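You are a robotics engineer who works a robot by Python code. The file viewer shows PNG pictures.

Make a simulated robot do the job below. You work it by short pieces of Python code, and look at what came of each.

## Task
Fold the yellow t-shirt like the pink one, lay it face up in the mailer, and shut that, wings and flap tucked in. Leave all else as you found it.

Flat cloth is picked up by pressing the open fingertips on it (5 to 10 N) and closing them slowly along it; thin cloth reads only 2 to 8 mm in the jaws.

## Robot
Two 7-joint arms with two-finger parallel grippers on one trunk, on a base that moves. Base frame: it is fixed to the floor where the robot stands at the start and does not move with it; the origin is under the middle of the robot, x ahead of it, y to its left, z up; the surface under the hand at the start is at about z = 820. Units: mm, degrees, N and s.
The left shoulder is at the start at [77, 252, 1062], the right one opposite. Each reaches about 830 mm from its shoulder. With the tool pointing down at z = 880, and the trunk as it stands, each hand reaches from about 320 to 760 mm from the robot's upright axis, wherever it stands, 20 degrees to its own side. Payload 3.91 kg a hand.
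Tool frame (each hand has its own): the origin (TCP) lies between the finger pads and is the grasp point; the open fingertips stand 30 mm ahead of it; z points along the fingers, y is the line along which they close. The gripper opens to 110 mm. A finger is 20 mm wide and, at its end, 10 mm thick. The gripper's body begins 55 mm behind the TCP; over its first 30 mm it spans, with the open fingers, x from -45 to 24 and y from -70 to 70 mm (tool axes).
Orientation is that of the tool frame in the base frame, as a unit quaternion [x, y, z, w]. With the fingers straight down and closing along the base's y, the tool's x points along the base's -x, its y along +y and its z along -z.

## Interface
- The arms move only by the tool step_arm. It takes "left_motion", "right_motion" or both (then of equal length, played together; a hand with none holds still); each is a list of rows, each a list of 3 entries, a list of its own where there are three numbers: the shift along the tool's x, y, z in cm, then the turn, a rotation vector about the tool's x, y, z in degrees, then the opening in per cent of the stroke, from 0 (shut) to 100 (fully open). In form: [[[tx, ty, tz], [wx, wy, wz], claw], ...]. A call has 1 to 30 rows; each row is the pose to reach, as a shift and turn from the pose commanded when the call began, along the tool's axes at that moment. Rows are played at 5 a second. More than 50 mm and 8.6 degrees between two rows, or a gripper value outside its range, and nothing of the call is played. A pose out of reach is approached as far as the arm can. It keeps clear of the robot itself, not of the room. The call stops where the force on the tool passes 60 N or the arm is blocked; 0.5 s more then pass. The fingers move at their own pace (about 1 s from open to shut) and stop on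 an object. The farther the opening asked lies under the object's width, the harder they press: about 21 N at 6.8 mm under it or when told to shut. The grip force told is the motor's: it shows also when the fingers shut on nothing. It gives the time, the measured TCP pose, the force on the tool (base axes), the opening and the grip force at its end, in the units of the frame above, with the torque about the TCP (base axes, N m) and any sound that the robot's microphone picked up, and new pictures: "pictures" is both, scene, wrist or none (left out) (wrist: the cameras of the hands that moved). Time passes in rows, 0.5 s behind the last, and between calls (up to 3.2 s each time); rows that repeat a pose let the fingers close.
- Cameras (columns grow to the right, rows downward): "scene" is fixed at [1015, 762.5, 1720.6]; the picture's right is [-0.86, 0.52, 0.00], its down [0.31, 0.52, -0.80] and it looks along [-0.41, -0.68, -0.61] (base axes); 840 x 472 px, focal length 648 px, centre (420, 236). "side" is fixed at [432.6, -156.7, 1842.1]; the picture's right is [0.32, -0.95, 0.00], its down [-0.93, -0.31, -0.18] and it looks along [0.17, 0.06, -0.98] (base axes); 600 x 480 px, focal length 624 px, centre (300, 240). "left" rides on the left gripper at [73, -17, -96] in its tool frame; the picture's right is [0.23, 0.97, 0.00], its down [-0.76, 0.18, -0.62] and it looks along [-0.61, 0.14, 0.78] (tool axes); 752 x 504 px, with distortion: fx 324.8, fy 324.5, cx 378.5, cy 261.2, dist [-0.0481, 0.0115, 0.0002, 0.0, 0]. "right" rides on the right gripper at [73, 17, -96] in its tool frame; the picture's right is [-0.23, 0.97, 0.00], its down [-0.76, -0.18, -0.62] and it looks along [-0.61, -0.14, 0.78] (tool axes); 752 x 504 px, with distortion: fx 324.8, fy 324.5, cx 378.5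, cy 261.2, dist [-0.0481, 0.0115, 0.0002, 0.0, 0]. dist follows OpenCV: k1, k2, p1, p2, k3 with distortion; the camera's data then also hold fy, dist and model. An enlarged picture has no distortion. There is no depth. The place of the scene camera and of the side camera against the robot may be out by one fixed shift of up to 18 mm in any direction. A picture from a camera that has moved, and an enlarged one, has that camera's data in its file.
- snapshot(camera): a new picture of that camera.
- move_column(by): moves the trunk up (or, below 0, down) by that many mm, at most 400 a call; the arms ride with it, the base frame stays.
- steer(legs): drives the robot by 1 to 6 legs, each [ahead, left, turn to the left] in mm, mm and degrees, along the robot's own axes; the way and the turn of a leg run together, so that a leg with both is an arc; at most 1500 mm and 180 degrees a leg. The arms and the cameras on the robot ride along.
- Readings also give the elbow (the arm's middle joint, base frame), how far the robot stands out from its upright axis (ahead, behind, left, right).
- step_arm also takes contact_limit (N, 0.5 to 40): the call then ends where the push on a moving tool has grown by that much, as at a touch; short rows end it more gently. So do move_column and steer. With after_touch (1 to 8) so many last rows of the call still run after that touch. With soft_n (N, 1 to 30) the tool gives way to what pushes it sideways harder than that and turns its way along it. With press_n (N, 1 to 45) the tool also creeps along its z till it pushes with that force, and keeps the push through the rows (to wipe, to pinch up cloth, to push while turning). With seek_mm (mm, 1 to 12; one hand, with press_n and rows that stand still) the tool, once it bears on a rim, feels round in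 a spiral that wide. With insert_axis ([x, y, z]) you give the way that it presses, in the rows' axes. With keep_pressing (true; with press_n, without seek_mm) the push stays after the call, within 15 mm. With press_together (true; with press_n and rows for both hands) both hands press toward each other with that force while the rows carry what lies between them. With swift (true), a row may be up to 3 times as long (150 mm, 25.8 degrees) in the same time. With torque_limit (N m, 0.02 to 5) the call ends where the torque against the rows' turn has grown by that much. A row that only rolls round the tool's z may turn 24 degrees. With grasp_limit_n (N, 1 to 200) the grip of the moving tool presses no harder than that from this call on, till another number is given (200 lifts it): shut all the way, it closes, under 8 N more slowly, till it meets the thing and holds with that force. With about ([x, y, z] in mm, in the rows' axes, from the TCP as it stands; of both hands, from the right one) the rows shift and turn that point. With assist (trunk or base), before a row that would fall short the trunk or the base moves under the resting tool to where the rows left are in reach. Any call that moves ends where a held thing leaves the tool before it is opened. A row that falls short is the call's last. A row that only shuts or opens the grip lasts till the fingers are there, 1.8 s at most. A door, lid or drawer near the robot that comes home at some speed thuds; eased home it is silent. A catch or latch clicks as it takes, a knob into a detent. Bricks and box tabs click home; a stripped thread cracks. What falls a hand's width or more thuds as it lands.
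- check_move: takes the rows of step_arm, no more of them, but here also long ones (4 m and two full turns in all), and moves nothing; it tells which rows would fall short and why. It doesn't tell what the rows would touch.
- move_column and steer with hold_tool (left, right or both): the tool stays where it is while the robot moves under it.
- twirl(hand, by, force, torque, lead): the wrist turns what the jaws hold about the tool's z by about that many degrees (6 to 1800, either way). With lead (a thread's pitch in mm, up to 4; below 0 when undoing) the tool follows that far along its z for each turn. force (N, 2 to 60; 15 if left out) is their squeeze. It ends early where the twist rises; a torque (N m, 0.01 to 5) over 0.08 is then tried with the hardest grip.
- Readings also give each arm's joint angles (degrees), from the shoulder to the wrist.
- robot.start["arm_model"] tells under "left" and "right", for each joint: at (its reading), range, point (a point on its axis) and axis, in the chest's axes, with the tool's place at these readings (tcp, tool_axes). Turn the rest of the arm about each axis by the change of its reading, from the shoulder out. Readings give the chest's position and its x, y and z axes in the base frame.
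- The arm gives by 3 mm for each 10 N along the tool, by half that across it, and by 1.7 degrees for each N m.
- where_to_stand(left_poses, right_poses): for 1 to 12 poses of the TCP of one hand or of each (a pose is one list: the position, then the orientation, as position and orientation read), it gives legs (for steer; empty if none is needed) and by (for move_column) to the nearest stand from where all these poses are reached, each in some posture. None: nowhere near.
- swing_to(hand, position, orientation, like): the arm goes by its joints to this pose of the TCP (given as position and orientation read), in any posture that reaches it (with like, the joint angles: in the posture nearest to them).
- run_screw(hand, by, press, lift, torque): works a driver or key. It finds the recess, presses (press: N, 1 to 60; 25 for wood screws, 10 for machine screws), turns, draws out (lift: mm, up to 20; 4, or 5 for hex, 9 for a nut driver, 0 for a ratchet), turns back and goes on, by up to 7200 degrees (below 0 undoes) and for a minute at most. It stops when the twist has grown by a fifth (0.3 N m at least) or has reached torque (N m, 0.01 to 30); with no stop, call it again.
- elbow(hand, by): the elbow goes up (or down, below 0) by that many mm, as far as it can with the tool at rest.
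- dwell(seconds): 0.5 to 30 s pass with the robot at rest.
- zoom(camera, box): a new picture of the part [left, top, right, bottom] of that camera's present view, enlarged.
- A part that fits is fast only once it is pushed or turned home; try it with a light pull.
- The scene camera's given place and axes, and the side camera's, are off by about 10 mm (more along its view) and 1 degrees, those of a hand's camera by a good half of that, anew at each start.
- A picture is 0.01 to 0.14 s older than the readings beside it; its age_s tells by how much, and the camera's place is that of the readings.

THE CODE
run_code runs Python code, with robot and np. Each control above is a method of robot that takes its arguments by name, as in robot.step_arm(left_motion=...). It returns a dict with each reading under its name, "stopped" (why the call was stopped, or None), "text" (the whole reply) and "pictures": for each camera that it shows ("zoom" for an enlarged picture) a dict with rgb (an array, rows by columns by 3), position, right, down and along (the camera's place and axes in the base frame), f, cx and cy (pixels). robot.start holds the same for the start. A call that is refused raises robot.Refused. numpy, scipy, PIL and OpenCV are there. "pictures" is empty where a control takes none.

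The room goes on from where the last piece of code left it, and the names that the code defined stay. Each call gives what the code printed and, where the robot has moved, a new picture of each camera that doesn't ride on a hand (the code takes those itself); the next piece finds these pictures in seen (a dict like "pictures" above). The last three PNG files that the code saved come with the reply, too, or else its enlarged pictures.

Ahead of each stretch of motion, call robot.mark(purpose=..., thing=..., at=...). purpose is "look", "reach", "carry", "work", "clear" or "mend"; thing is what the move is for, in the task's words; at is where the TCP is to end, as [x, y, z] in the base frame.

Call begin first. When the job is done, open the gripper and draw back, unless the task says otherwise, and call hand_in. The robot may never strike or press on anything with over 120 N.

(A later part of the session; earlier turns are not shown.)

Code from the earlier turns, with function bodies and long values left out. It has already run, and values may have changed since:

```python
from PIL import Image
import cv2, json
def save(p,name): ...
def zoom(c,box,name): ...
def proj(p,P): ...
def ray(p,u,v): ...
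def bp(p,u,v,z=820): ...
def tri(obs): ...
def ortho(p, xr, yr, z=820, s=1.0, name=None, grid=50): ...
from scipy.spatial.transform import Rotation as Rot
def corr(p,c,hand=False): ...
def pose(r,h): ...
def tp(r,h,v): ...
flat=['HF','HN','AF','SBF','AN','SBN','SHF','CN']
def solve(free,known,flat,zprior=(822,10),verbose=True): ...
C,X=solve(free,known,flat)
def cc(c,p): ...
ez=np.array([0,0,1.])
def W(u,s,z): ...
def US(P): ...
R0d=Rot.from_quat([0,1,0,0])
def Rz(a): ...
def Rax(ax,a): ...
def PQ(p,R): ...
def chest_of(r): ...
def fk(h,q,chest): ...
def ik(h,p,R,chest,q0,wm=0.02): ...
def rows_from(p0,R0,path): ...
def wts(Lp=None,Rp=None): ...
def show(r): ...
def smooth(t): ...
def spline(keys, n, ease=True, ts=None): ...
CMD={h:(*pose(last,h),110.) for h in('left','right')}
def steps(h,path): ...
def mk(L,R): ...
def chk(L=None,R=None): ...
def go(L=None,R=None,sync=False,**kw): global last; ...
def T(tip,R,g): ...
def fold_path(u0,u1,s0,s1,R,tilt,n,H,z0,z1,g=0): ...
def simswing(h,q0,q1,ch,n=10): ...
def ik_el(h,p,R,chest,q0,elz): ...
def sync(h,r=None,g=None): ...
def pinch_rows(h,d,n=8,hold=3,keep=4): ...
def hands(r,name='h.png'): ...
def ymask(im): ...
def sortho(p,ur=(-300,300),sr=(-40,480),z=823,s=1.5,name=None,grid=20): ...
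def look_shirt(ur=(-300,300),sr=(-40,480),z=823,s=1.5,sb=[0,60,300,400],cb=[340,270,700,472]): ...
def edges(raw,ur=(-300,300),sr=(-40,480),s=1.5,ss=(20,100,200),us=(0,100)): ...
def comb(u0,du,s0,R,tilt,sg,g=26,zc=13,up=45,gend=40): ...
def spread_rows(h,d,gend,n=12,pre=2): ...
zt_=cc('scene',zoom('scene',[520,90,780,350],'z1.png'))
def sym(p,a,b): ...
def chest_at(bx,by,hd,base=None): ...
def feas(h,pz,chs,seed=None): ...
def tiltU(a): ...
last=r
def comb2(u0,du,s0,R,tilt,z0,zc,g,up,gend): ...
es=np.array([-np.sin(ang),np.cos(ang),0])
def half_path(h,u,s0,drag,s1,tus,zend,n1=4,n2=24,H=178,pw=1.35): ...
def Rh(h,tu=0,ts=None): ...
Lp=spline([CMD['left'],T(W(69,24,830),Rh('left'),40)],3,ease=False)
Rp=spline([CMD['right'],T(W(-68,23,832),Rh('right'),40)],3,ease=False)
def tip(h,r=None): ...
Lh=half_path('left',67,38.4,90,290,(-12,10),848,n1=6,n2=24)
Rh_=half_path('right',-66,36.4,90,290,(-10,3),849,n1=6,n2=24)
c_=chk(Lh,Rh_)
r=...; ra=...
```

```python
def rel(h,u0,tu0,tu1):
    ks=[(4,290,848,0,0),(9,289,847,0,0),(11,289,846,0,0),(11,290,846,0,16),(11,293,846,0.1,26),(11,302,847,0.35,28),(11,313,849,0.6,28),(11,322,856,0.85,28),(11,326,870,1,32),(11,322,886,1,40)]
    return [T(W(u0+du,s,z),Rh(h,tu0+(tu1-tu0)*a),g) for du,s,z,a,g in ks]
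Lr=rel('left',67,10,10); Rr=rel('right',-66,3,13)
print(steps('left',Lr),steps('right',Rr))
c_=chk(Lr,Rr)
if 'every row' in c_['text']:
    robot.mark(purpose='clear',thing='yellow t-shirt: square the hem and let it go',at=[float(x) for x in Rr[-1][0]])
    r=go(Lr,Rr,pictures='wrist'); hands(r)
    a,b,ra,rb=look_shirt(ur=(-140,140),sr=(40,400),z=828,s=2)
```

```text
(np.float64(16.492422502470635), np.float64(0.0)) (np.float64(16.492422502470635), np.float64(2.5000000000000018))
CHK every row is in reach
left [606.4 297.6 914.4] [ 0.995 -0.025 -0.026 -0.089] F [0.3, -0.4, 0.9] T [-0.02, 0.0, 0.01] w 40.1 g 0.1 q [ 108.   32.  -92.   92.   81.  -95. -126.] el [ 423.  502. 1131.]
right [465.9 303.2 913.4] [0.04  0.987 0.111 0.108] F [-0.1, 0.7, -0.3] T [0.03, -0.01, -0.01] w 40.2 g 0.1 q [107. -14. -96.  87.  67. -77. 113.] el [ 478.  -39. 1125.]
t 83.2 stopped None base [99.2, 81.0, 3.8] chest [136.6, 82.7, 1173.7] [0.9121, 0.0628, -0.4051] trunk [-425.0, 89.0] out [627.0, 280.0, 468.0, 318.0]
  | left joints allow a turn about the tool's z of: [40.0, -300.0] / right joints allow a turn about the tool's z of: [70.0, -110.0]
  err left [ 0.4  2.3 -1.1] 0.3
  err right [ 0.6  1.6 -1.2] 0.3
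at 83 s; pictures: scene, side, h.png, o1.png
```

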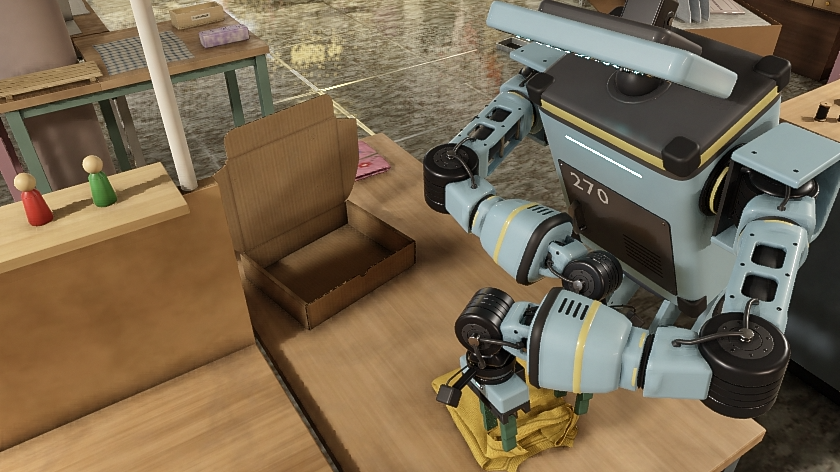

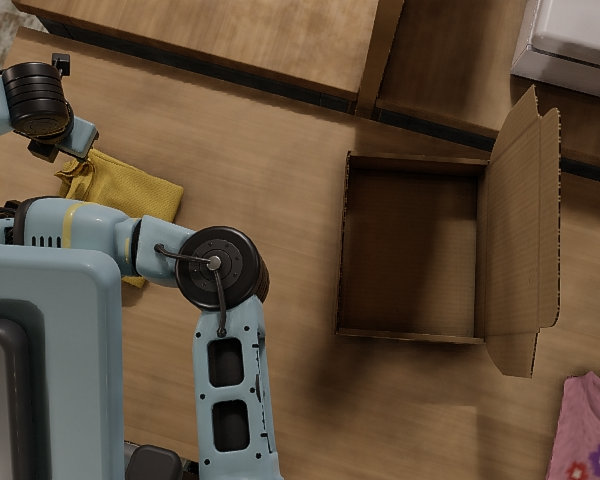

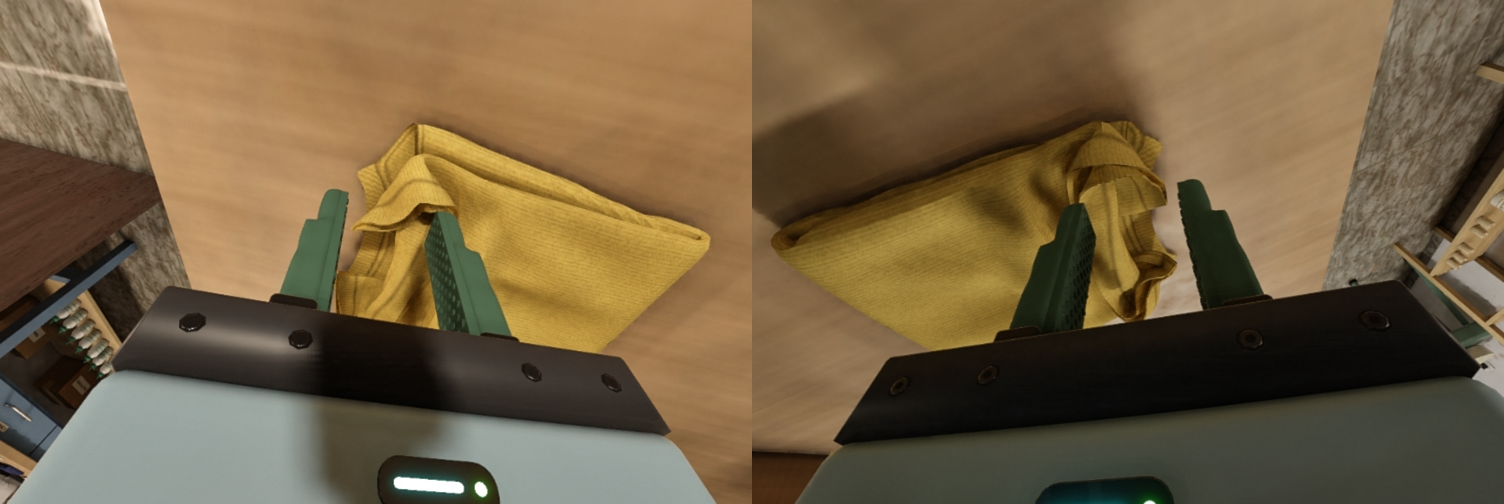

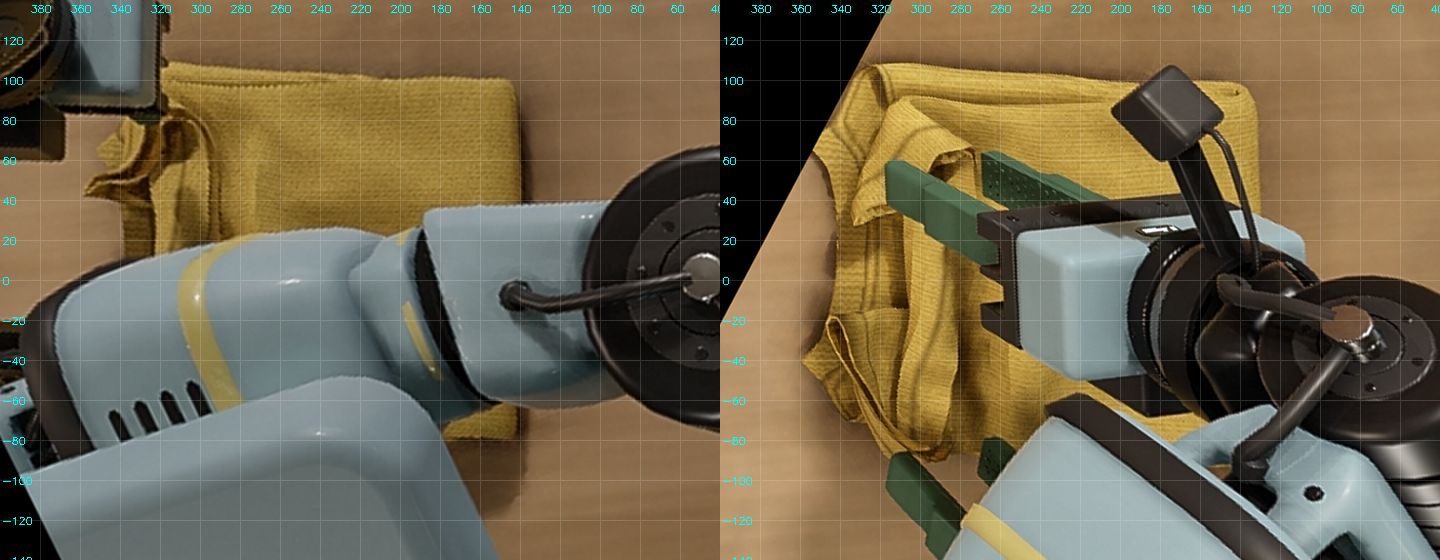

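```python
z1=zoom('scene',[425,360,600,472],'z1.png')
z2=zoom('left',[300,100,560,340],'z2.png')
z3=zoom('right',[250,100,490,340],'z3.png')
```

```text
at 83 s; pictures: z1.png, z2.png, z3.png
```

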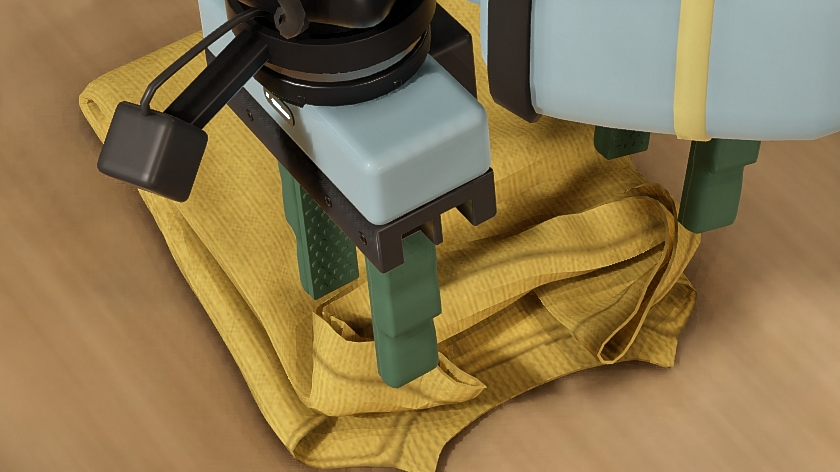

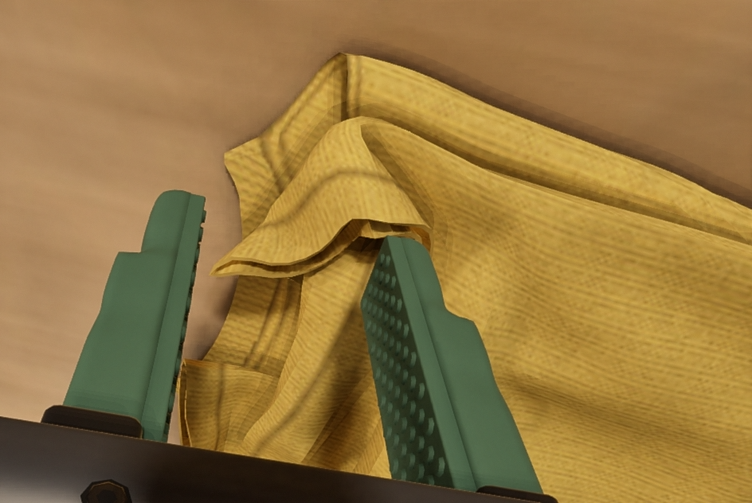

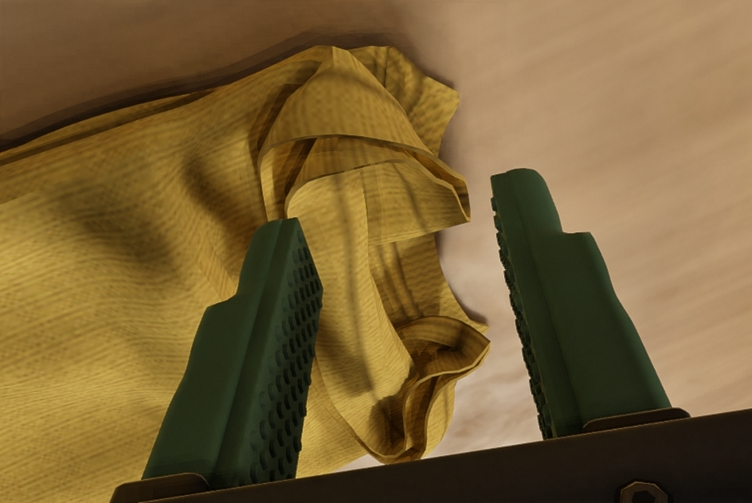

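```python
RLs=Rh('left',2,4); RRs=Rh('right',4,-14)
Lp=spline([CMD['left'],T(W(70,275,884),RLs,8),T(W(66,262,866),RLs,4),T(W(66,261,840),RLs,4)],9,ts=[0,4,6,9])
Rp=spline([CMD['right'],T(W(-50,275,884),RRs,8),T(W(-46,260,866),RRs,4),T(W(-46,259,841),RRs,4)],9,ts=[0,4,6,9])
print(steps('left',Lp),steps('right',Rp))
c_=chk(Lp+[T(W(66,302,832),RLs,86)],Rp+[T(W(-46,300,833),RRs,86)])
if 'every row' in c_['text']:
    robot.mark(purpose='mend',thing='yellow t-shirt: roll the turned-back hem flat',at=[float(x) for x in W(-46,300,862)])
    r=go(Lp,Rp)
    r=go([CMD['left']]*6,[CMD['right']]*6,press_n=4,sync=True,pictures='wrist'); hands(r); print(tip('left'),tip('right'))
```

```text
(np.float64(13.613501497548402), np.float64(2.438553648202166)) (np.float64(14.694630582326607), np.float64(2.7884926680131947))
CHK every row is in reach
left [593.1 242.4 869.8] [ 0.999 -0.022 -0.036 -0.023] F [-0.3, -0.6, 0.6] T [0.01, 0.0, 0.01] w 4.0 g 0.0 q [ 102.   28.  -91.   92.   81.  -88. -122.] el [ 430.  484. 1096.]
right [471.6 245.2 869.5] [0.034 0.991 0.03  0.123] F [0.5, 0.1, -0.7] T [0.01, -0.04, -0.03] w 4.0 g 0.1 q [ 106.  -10. -102.   92.   67.  -81.  114.] el [ 486.  -62. 1113.]
t 85.9 stopped None base [99.2, 81.0, 3.8] chest [136.1, 81.5, 1171.3] [0.9115, 0.0627, -0.4064] trunk [-425.0, 89.0] out [612.0, 280.0, 445.0, 315.0]
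  | left joints allow a turn about the tool's z of: [50.0, -300.0] / right joints allow a turn about the tool's z of: [90.0, -200.0]
  err left [ 1.7  3.2 -0.1] 0.8
  err right [ 1.5  2.4 -0.5] 0.4
left [589.6 242.6 860.5] [ 0.999 -0.023 -0.036 -0.022] F [-0.3, 0.3, 1.5] T [-0.02, -0.01, -0.02] w 3.8 g 0.0 q [ 101.   28.  -91.   91.   80.  -87. -122.] el [ 429.  482. 1092.]
right [473.6 246.3 861.3] [0.034 0.991 0.03  0.123] F [-1.0, 0.4, 2.4] T [-0.05, 0.01, 0.0] w 4.0 g 0.4 q [ 105.  -10. -103.   91.   66.  -80.  113.] el [ 485.  -62. 1109.]
t 87.4 stopped None base [99.2, 81.0, 3.8] chest [135.9, 81.3, 1171.4] [0.9116, 0.0627, -0.4062] trunk [-425.0, 89.0] out [611.0, 280.0, 445.0, 316.0]
  | left joints allow a turn about the tool's z of: [50.0, -300.0] / right joints allow a turn about the tool's z of: [90.0, -190.0]
  err left [-1.8  3.4 -9.4] 0.6
  err right [ 3.5  3.5 -8.7] 0.4
[ 63.8648146  264.48997206 830.6067669 ] [-42.68140579 262.59137068 832.26244644]
at 87 s; pictures: scene, side, h.png
```

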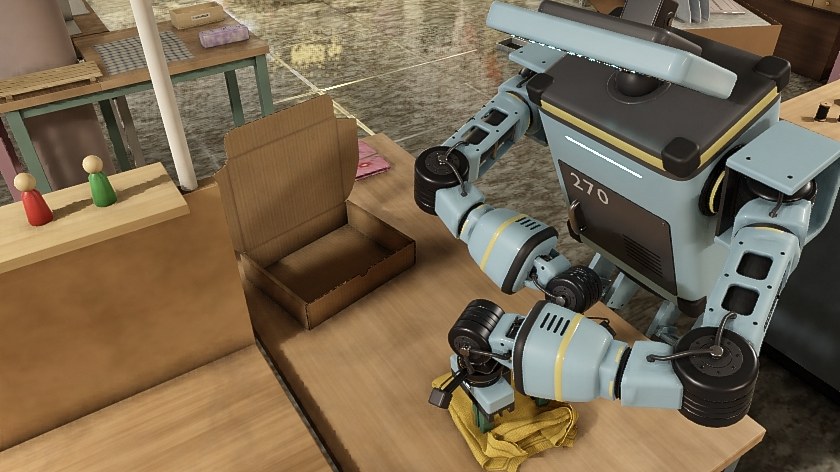

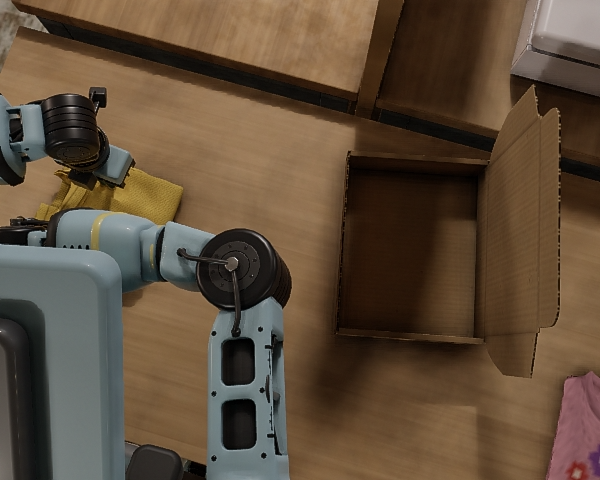

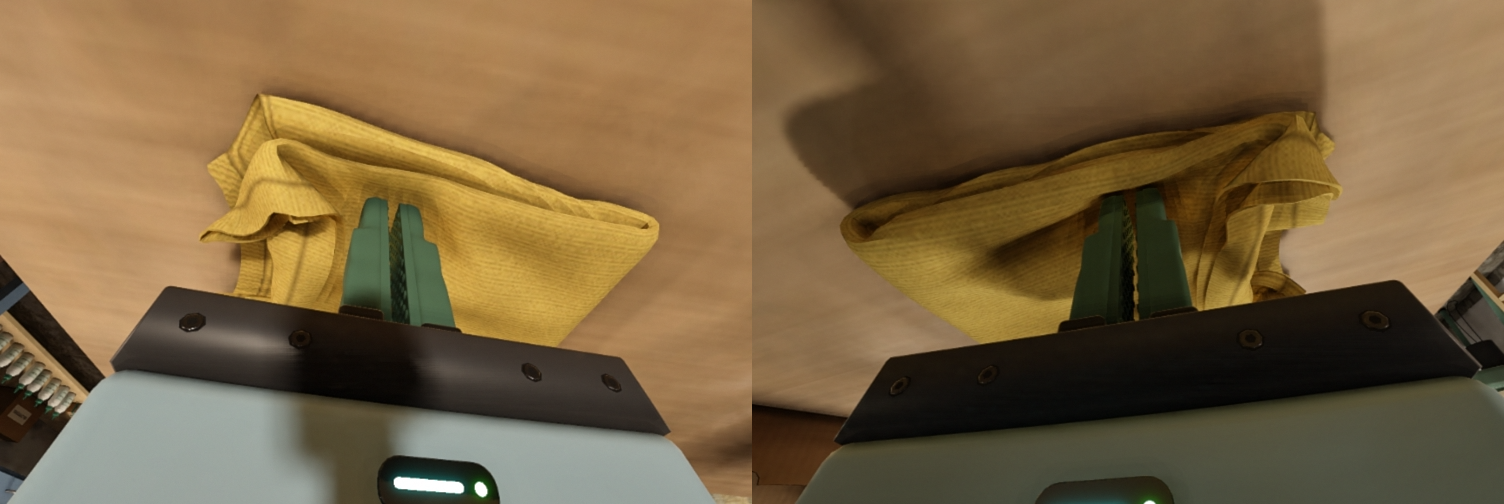

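```python
r=go(spread_rows('left',es,80,n=11,pre=2),spread_rows('right',es,84,n=11,pre=2),press_n=4,sync=True,pictures='wrist'); hands(r)
sync('left');sync('right'); print(tip('left'),tip('right'))
z1=zoom('scene',[425,360,600,472],'z1.png')
a,b,ra,rb=look_shirt(ur=(-140,140),sr=(40,400),z=828,s=2)
```

```text
left [593.3 280.4 861.3] [ 0.999 -0.024 -0.036 -0.017] F [0.4, -1.4, 4.6] T [-0.21, 0.03, 0.02] w 79.9 g 0.3 q [ 100.   33.  -90.   92.   80.  -87. -127.] el [ 414.  508. 1093.]
right [475.3 283.7 862.1] [0.034 0.992 0.026 0.123] F [0.3, -1.9, 4.6] T [-0.23, -0.01, 0.03] w 82.1 g 0.5 q [ 104.  -16. -102.   81.   67.  -81.  109.] el [ 467.  -24. 1103.]
t 91.0 stopped None base [99.2, 81.0, 3.8] chest [135.7, 81.0, 1171.4] [0.9117, 0.0628, -0.406] trunk [-425.0, 89.0] out [616.0, 280.0, 473.0, 321.0]
  | left joints allow a turn about the tool's z of: [40.0, -310.0] / right joints allow a turn about the tool's z of: [80.0, -40.0]
  err left [ 1.6 -0.1  0.8] 0.6
  err right [-0.5 -2.5  0.8] 0.5
[ 65.5251135 302.1375605 831.3950846] [-43.00725818 299.7894484  833.04732899]
at 91 s; pictures: scene, side, h.png, z1.png, o1.png
```

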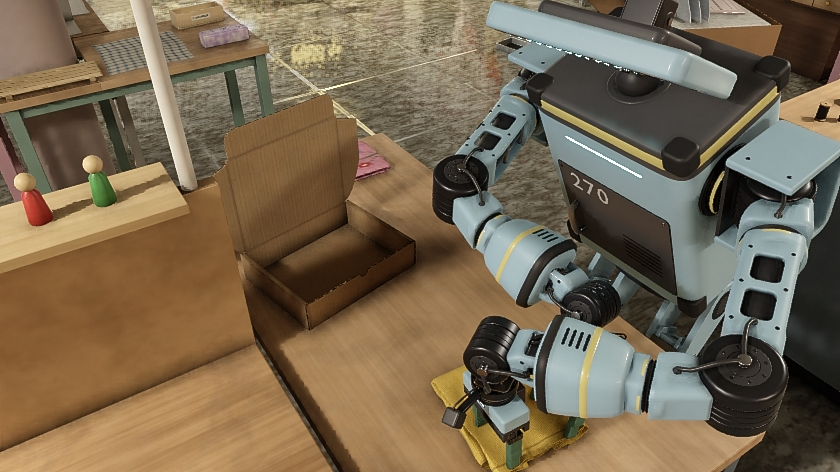

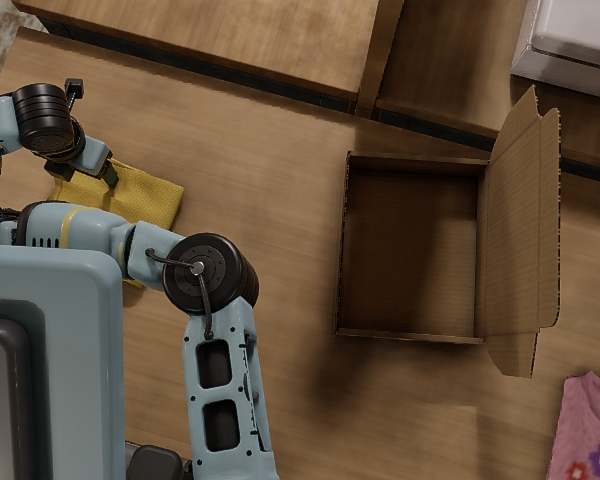

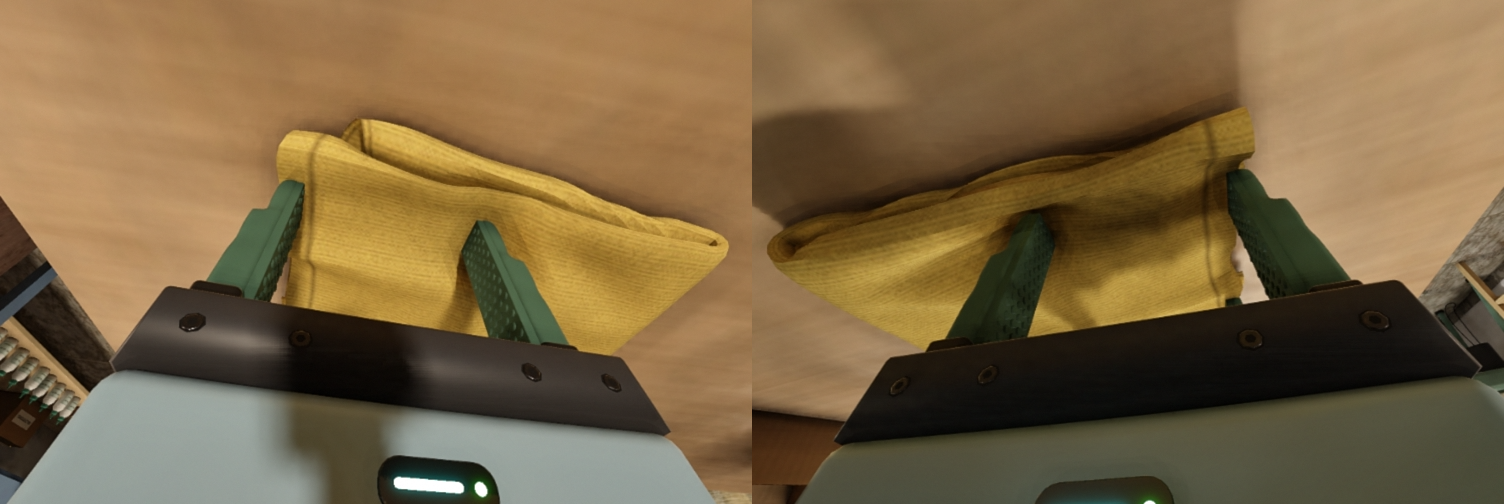

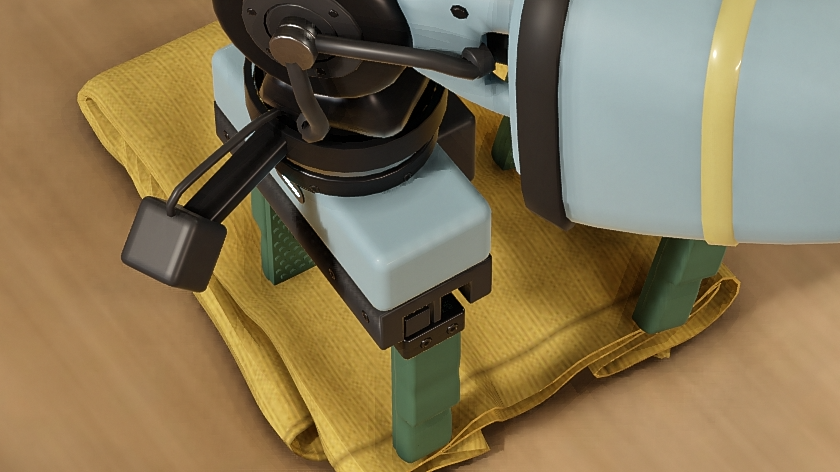

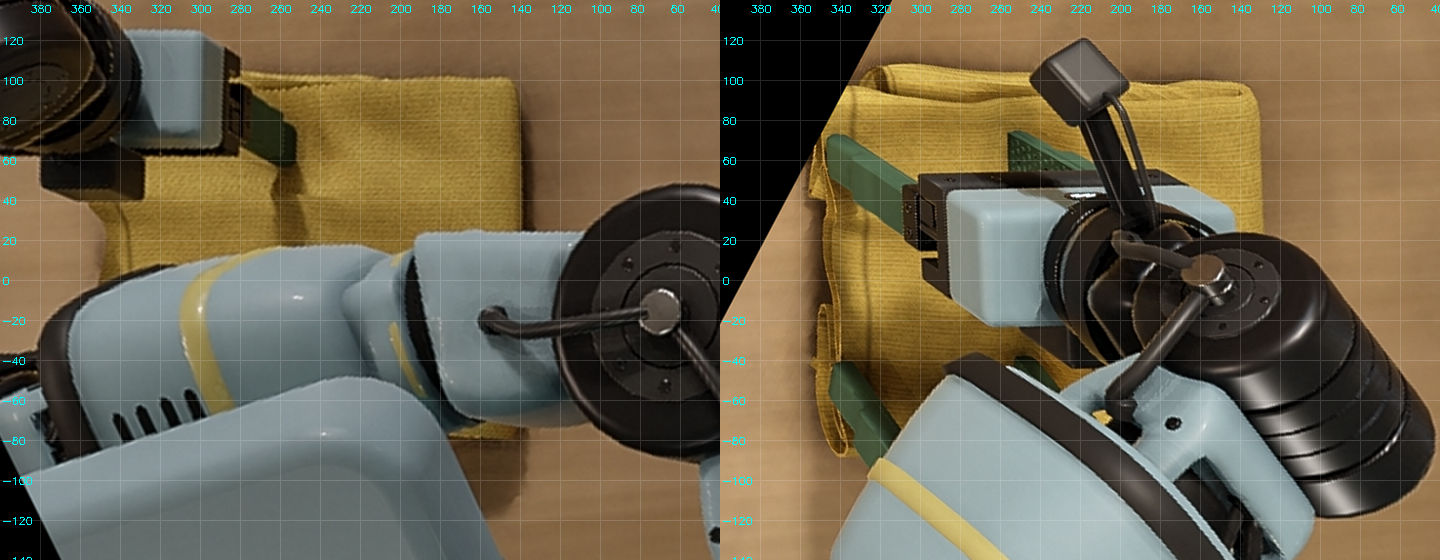

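```python
sc=cc('scene',seen['scene']); sd=cc('side',seen['side'])
print('head',tri([(sc,490,8),(sd,118,262)]))
B1=cc('side',zoom('side',[325,75,575,390],'z1.png'))
B2=cc('scene',zoom('scene',[200,85,430,335],'z2.png'))
e1=(X['bBF']-X['bBN']+X['bFF']-X['bFN']); e1[2]=0; e1/=np.linalg.norm(e1); e2=np.cross(ez,e1)
H=(X['bBF']+X['bBN'])/2; H[2]=0
print(H,e1,np.degrees(np.arctan2(e1[1],e1[0])))
def Bx(a,b,z): return H+a*e1+b*e2+z*ez
def BC(P): d=np.array(P)-H; return np.array([d@e1,d@e2,P[2]])
for n in X:
    if n not in flat: print(n,BC(X[n]).round(1))
def plane_img(p,P0,ax,ay,xr,yr,s=2,grid=20):
    xs=np.arange(xr[0],xr[1],1/s); ys=np.arange(yr[1],yr[0],-1/s); A,Bv=np.meshgrid(xs,ys)
    P=P0+A[...,None]*ax+Bv[...,None]*ay; uv,zz=proj(p,P); uv[zz<=0]=-10
    im=cv2.remap(p['rgb'],uv[...,0].astype('f4'),uv[...,1].astype('f4'),cv2.INTER_CUBIC)
    im=(255*(im/255.)**0.7).astype('u1'); ov=im.copy()
    gx=range(int(np.ceil(xr[0]/grid)*grid),int(xr[1]),grid); gy=range(int(np.ceil(yr[0]/grid)*grid),int(yr[1]),grid)
    for x in gx: c=int(round((x-xr[0])*s)); cv2.line(ov,(c,0),(c,im.shape[0]),(255,255,255),1)
    for y in gy: r=int(round((yr[1]-y)*s)); cv2.line(ov,(0,r),(im.shape[1],r),(255,255,255),1)
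    im=cv2.addWeighted(im,0.85,ov,0.15,0)
    for x in gx: c=int(round((x-xr[0])*s)); cv2.putText(im,str(x),(c-12,12),0,0.35,(0,255,255),1)
    for y in gy: r=int(round((yr[1]-y)*s)); cv2.putText(im,str(y),(2,r+4),0,0.35,(0,255,255),1)
    return im
i1=plane_img(B2,Bx(0,0,0),e1,ez,(-210,210),(810,1180))
i2=plane_img(B1,Bx(0,0,884),e2,e1,(-60,260),(-185,185))
Image.fromarray(np.hstack([i1,i2])).save('o1.png')
```

```text
head (array([ 437.73026308,  -17.6006426 , 1419.90105371]), [np.float64(3.4108486493526096), np.float64(3.4108486493527983)])
[ 659.87415048 -374.40501194    0.        ] [0.97078847 0.23993698 0.        ] 13.882820894987075
bFN [-145.6  224.5  886. ]
bFF [142.6 224.1 886.9]
bBN [-1.430e+02 -2.000e-01  8.836e+02]
bBF [1.430e+02 2.000e-01 8.849e+02]
bFN0 [-143.5  225.8  821.5]
wN [-1.8710e+02 -7.0000e-01  1.0775e+03]
wF [ 172.5    8.1 1094.3]
lN [-134.4   -1.4 1101.7]
lF [ 131.2   -1.2 1103.7]
at 91 s; pictures: z1.png, z2.png, o1.png
```

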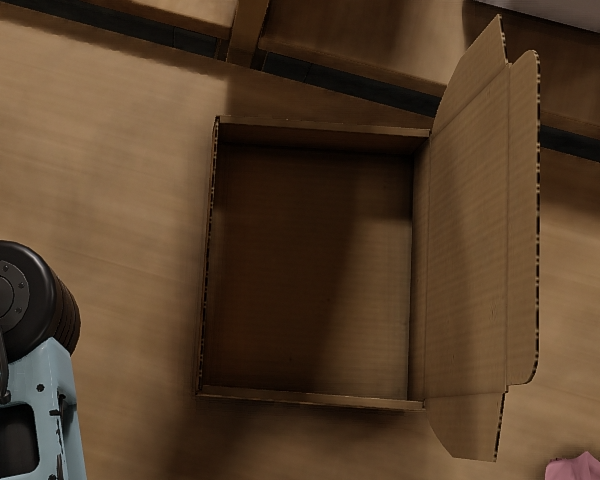

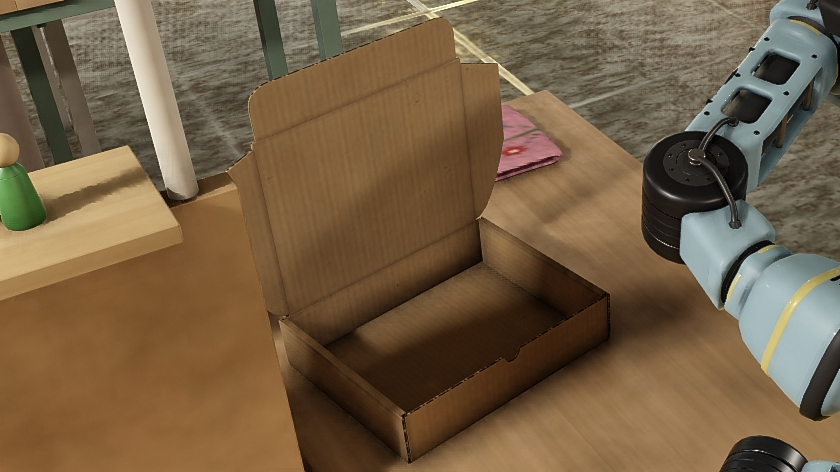

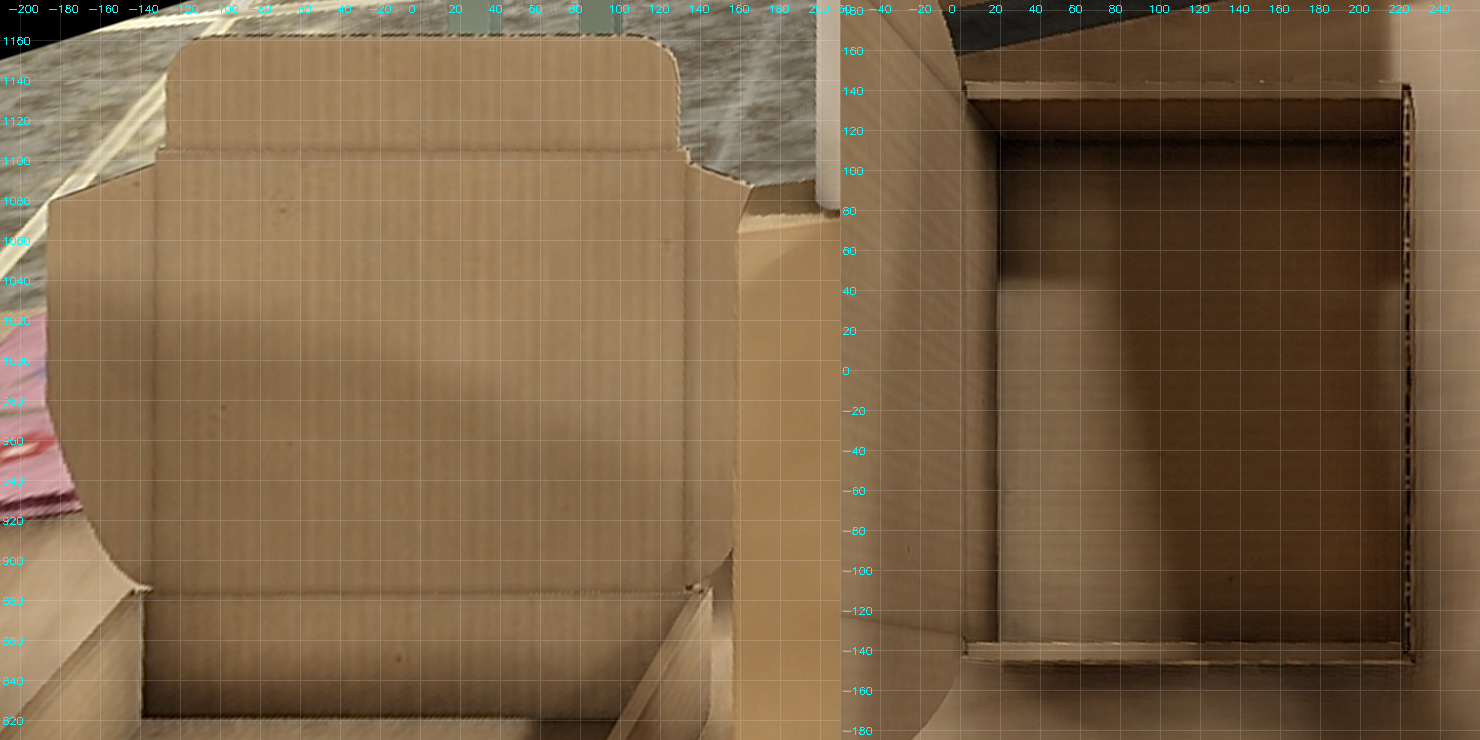

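```python
P1=cc('scene',zoom('scene',[100,100,340,400],'z1.png'))
P2=cc('side',zoom('side',[300,0,600,200],'z2.png'))
for uv in[(255,342),(254,335)]: print('foot',bp(sc,*uv,820),BC(bp(sc,*uv,820)))
print('side foot',bp(sd,357,113,820),bp(sd,373,118,820))
f=bp(sc,255,342,820)
for uv in[(217,182),(188,190),(185,195)]:
    d=ray(sc,*uv); t=(f[1]-sc['position'][1])/d[1]; print(uv,(sc['position']+t*d).round())
for nm,p,uv in[('side',B1,(500,16)),('scene',B2,(229,170))]: print('far wing tip',nm,BC(bp(p,*uv,1080)).round(1))
for nm,p,uv in[('side',B1,(495,461)),('scene',B2,(498,64))]: print('near wing tip',nm,BC(bp(p,*uv,1080)).round(1))
print('flap top',BC(bp(B1,539,210,1163)).round(1),'lid top',BC(bp(B1,508,210,1105)).round(1))
```

```text
foot [ 846.33992448 -149.83371946  820.        ] [234.90178038 173.27118587 820.        ]
foot [ 841.72705271 -168.65358749  820.        ] [225.90807537 156.10787357 820.        ]
side foot [ 836.04125571 -114.08905381  820.        ] [ 835.83155443 -142.85478432  820.        ]
(217, 182) [ 849. -150. 1182.]
(188, 190) [ 894. -150. 1182.]
(185, 195) [ 901. -150. 1175.]
far wing tip side [ 1.812e+02 -7.000e-01  1.080e+03]
far wing tip scene [ 157.5  -10.8 1080. ]
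near wing tip side [-186.5   -0.  1080. ]
near wing tip scene [-184.1    3.8 1080. ]
flap top [-5.800e+00 -9.000e-01  1.163e+03] lid top [7.400e+00 4.000e-01 1.105e+03]
at 91 s; pictures: z1.png, z2.png
```

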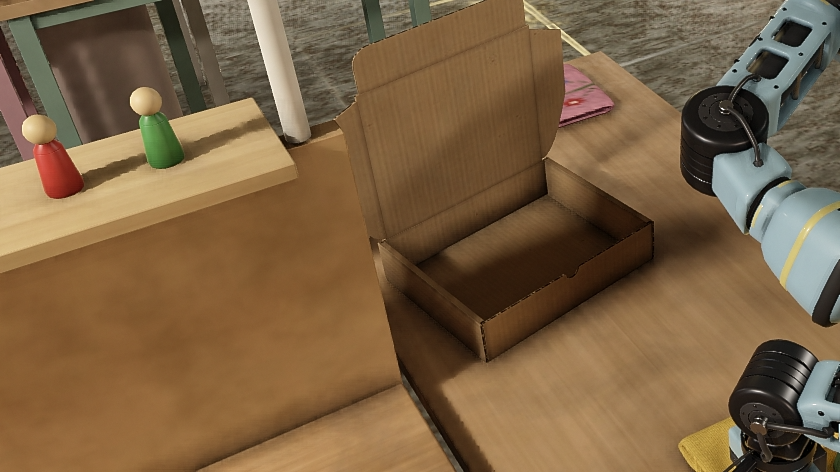

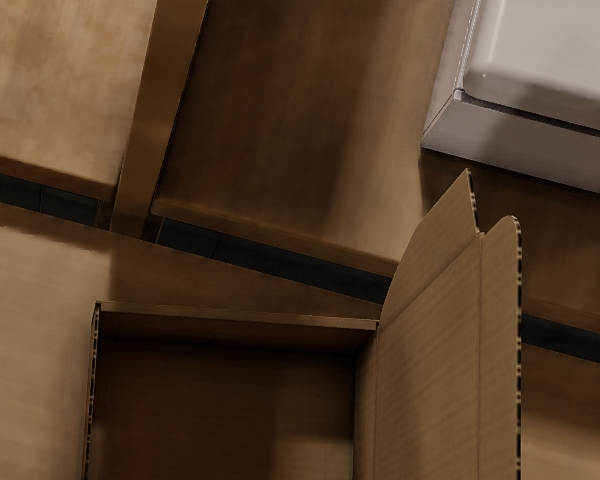

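```python
def on_y(p,u,v,y):
    d=ray(p,u,v); return (p['position']+d*(y-p['position'][1])/d[1]).round()
for nm,uv,ys in[('hipL',(630,330),(140,170)),('thighL',(575,410),(140,170)),('frontL',(530,330),(90,120)),('frontL2',(497,385),(90,120)),('frontR',(425,245),(-90,-130)),('frontR2',(362,345),(-90,-130)),('bumper',(560,340),(130,150))]:
    print(nm,[on_y(zt_,*uv,y).tolist() for y in ys])
print('table edge',[bp(sc,*uv,820).round().tolist() for uv in[(381,134),(470,200),(540,255)]])
def chest2(bx,by,hd,up=0):
    pit=np.radians(24.1-0.085*up); cp=np.array([38-0.24*up,0,1171.5+up]); ca=np.array([[np.cos(pit),0,-np.sin(pit)],[0,1,0],[np.sin(pit),0,np.cos(pit)]])
    Rm=Rz(hd).as_matrix(); return Rm@cp+[bx,by,0], ca@Rm.T
ZH_=884.
def lidR(phi): return Rax(e1,phi-90)   # takes the upright lid's frame to the lid at opening phi
print(lidR(45).apply(ez))
def wing_pose(sg,psi,phi=90,w=38,rr=182,beta=0,g=8):
    # sg=+1 far (left hand), -1 near (right hand)
    out=np.cos(np.radians(psi))*sg*e1+np.sin(np.radians(psi))*e2
    tipv=sg*133*e1+w*out+rr*ez
    z=-(np.cos(np.radians(beta))*ez+np.sin(np.radians(beta))*out); x=np.cos(np.radians(beta))*out-np.sin(np.radians(beta))*ez
    Rm=Rot.from_matrix(np.stack([x,np.cross(z,x),z],1)); Lr=lidR(phi)
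    return T(Bx(0,0,ZH_)+Lr.apply(tipv),Lr*Rm,g)
SL=np.array([120,20,-100,50,90,-100,-100.]);SR=np.array([110,50,-100,100,100,-100,60.])
for st_ in[(140,-290,-17,0),(140,-290,-17,60),(150,-290,-17,89),(125,-290,-12,0)]:
    chs=chest2(*st_); print(st_)
    for h,sg,sd_ in(('left',1,SL),('right',-1,SR)):
        o=[]
        for psi,phi,be in[(0,90,0),(45,90,5),(90,90,10),(0,75,0),(90,75,5),(90,60,0),(90,45,0)]:
            q,e,a,m,pts=feas(h,wing_pose(sg,psi,phi,beta=be),chs,sd_); o.append(f'({psi},{phi}):{e:.0f}/{m:.0f} z{pts[3][2]:.0f}')
        print('  ',h,' '.join(o))
```

```text
hipL [[-161.0, 140.0, 764.0], [-104.0, 170.0, 810.0]]
thighL [[-99.0, 140.0, 655.0], [-45.0, 170.0, 707.0]]
frontL [[-29.0, 90.0, 785.0], [17.0, 120.0, 828.0]]
frontL2 [[6.0, 90.0, 710.0], [51.0, 120.0, 755.0]]
frontR [[-24.0, -90.0, 805.0], [-73.0, -130.0, 762.0]]
frontR2 [[61.0, -90.0, 668.0], [16.0, -130.0, 618.0]]
bumper [[-33.0, 130.0, 797.0], [0.0, 150.0, 826.0]]
table edge [[246.0, -761.0, 820.0], [220.0, -338.0, 820.0], [210.0, -75.0, 820.0]]
[-0.16966107  0.68645111  0.70710678]
(140, -290, -17, 0)
   left (0,90):0/18 z1241 (45,90):0/21 z1248 (90,90):0/28 z1242 (0,75):0/30 z1222 (90,75):0/35 z1206 (90,60):0/45 z1167 (90,45):0/42 z1137
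   right (0,90):0/27 z1286 (45,90):0/28 z1297 (90,90):0/22 z1328 (0,75):0/22 z1320 (90,75):0/12 z1329 (90,60):0/0 z1282 (90,45):42/0 z1204
(140, -290, -17, 60)
   left (0,90):0/22 z1264 (45,90):0/25 z1272 (90,90):0/33 z1269 (0,75):0/35 z1249 (90,75):0/40 z1236 (90,60):0/50 z1204 (90,45):0/47 z1176
   right (0,90):0/32 z1315 (45,90):0/33 z1327 (90,90):0/21 z1362 (0,75):0/23 z1349 (90,75):0/11 z1350 (90,60):0/0 z1277 (90,45):39/0 z1205
(150, -290, -17, 89)
   left (0,90):0/25 z1280 (45,90):0/27 z1285 (90,90):0/35 z1281 (0,75):0/37 z1263 (90,75):0/43 z1250 (90,60):0/50 z1222 (90,45):0/47 z1196
   right (0,90):0/31 z1327 (45,90):0/32 z1338 (90,90):0/19 z1375 (0,75):0/23 z1360 (90,75):0/11 z1356 (90,60):0/0 z1285 (90,45):37/0 z1207
(125, -290, -12, 0)
   left (0,90):13/9 z1226 (45,90):1/9 z1227 (90,90):0/27 z1241 (0,75):0/29 z1222 (90,75):0/35 z1208 (90,60):0/44 z1166 (90,45):0/51 z1119
   right (0,90):0/27 z1283 (45,90):0/27 z1296 (90,90):0/20 z1329 (0,75):0/22 z1320 (90,75):0/15 z1334 (90,60):0/4 z1305 (90,45):27/0 z1214
at 91 s; pictures: none, as the robot has not moved
```

```python
tl,tr=tip('left'),tip('right')
RLp=Rh('left',10,0)
Lp=spline([CMD['left'],T(W(tl[0],tl[1],856),CMD['left'][1],80),T(W(70,280,880),Rh('left',2,3),60),T(W(40,190,880),Rh('left',6,1),40),T(W(11,149,858),RLp,36)],22,ts=[0,3,8,16,22])
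Rp=spline([CMD['right'],T(W(tr[0],tr[1]-3,857),CMD['right'][1],82),(np.array([470,130,960.]),Rh('right',4,-12),60),(np.array([480,-30,1060.]),Rax([0,1,0],-12)*Rz(5)*R0d,40),(np.array([485,-140,1115.]),Rax([0,1,0],-10)*Rz(12)*R0d,30)],22,ts=[0,3,10,16,22])
print(steps('left',Lp),steps('right',Rp))
c_=chk(Lp,Rp)
if 'every row' in c_['text']:
    robot.mark(purpose='reach',thing='folded yellow t-shirt, at its fold',at=[float(x) for x in W(11,149,858)])
    r=go(Lp,Rp,pictures='wrist'); hands(r)
    a,b,ra,rb=look_shirt(ur=(-140,140),sr=(40,400),z=830,s=2)
    Image.fromarray(sortho(cc('left',r['pictures']['left']),(-110,130),(80,380),z=832,s=3,grid=10)[0]).save('o2.png')
```

```text
(np.float64(17.83132871849687), np.float64(0.7538052536049492)) (np.float64(42.263563472717294), np.float64(1.9646318699305514))
CHK every row is in reach
left [527.4 127.5 886.5] [ 0.996 -0.027  0.002 -0.089] F [0.3, -0.4, -0.4] T [0.02, -0.03, 0.02] w 36.7 g 0.1 q [ 103.   11.  -93.   98.   77.  -96. -100.] el [ 459.  394. 1101.]
right [ 485.  -141.  1111.2] [-0.104  0.991 -0.005  0.089] F [0.6, 0.4, -0.4] T [0.01, -0.02, -0.01] w 30.5 g 0.1 q [ 128.   60.  -76.  133.  103. -101.   66.] el [ 374. -432. 1217.]
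t 95.9 stopped None base [99.2, 81.0, 3.8] chest [137.1, 83.2, 1171.9] [0.9104, 0.0626, -0.4089] trunk [-425.0, 89.0] out [530.0, 280.0, 342.0, 595.0]
  | left joints allow a turn about the tool's z of: [70.0, -280.0] / right joints allow a turn about the tool's z of: [100.0, -240.0]
  err left [-0.8  1.2 -1. ] 0.2
  err right [-0.  -1.  -3.8] 0.5
at 96 s; pictures: scene, side, h.png, o1.png, o2.png
```

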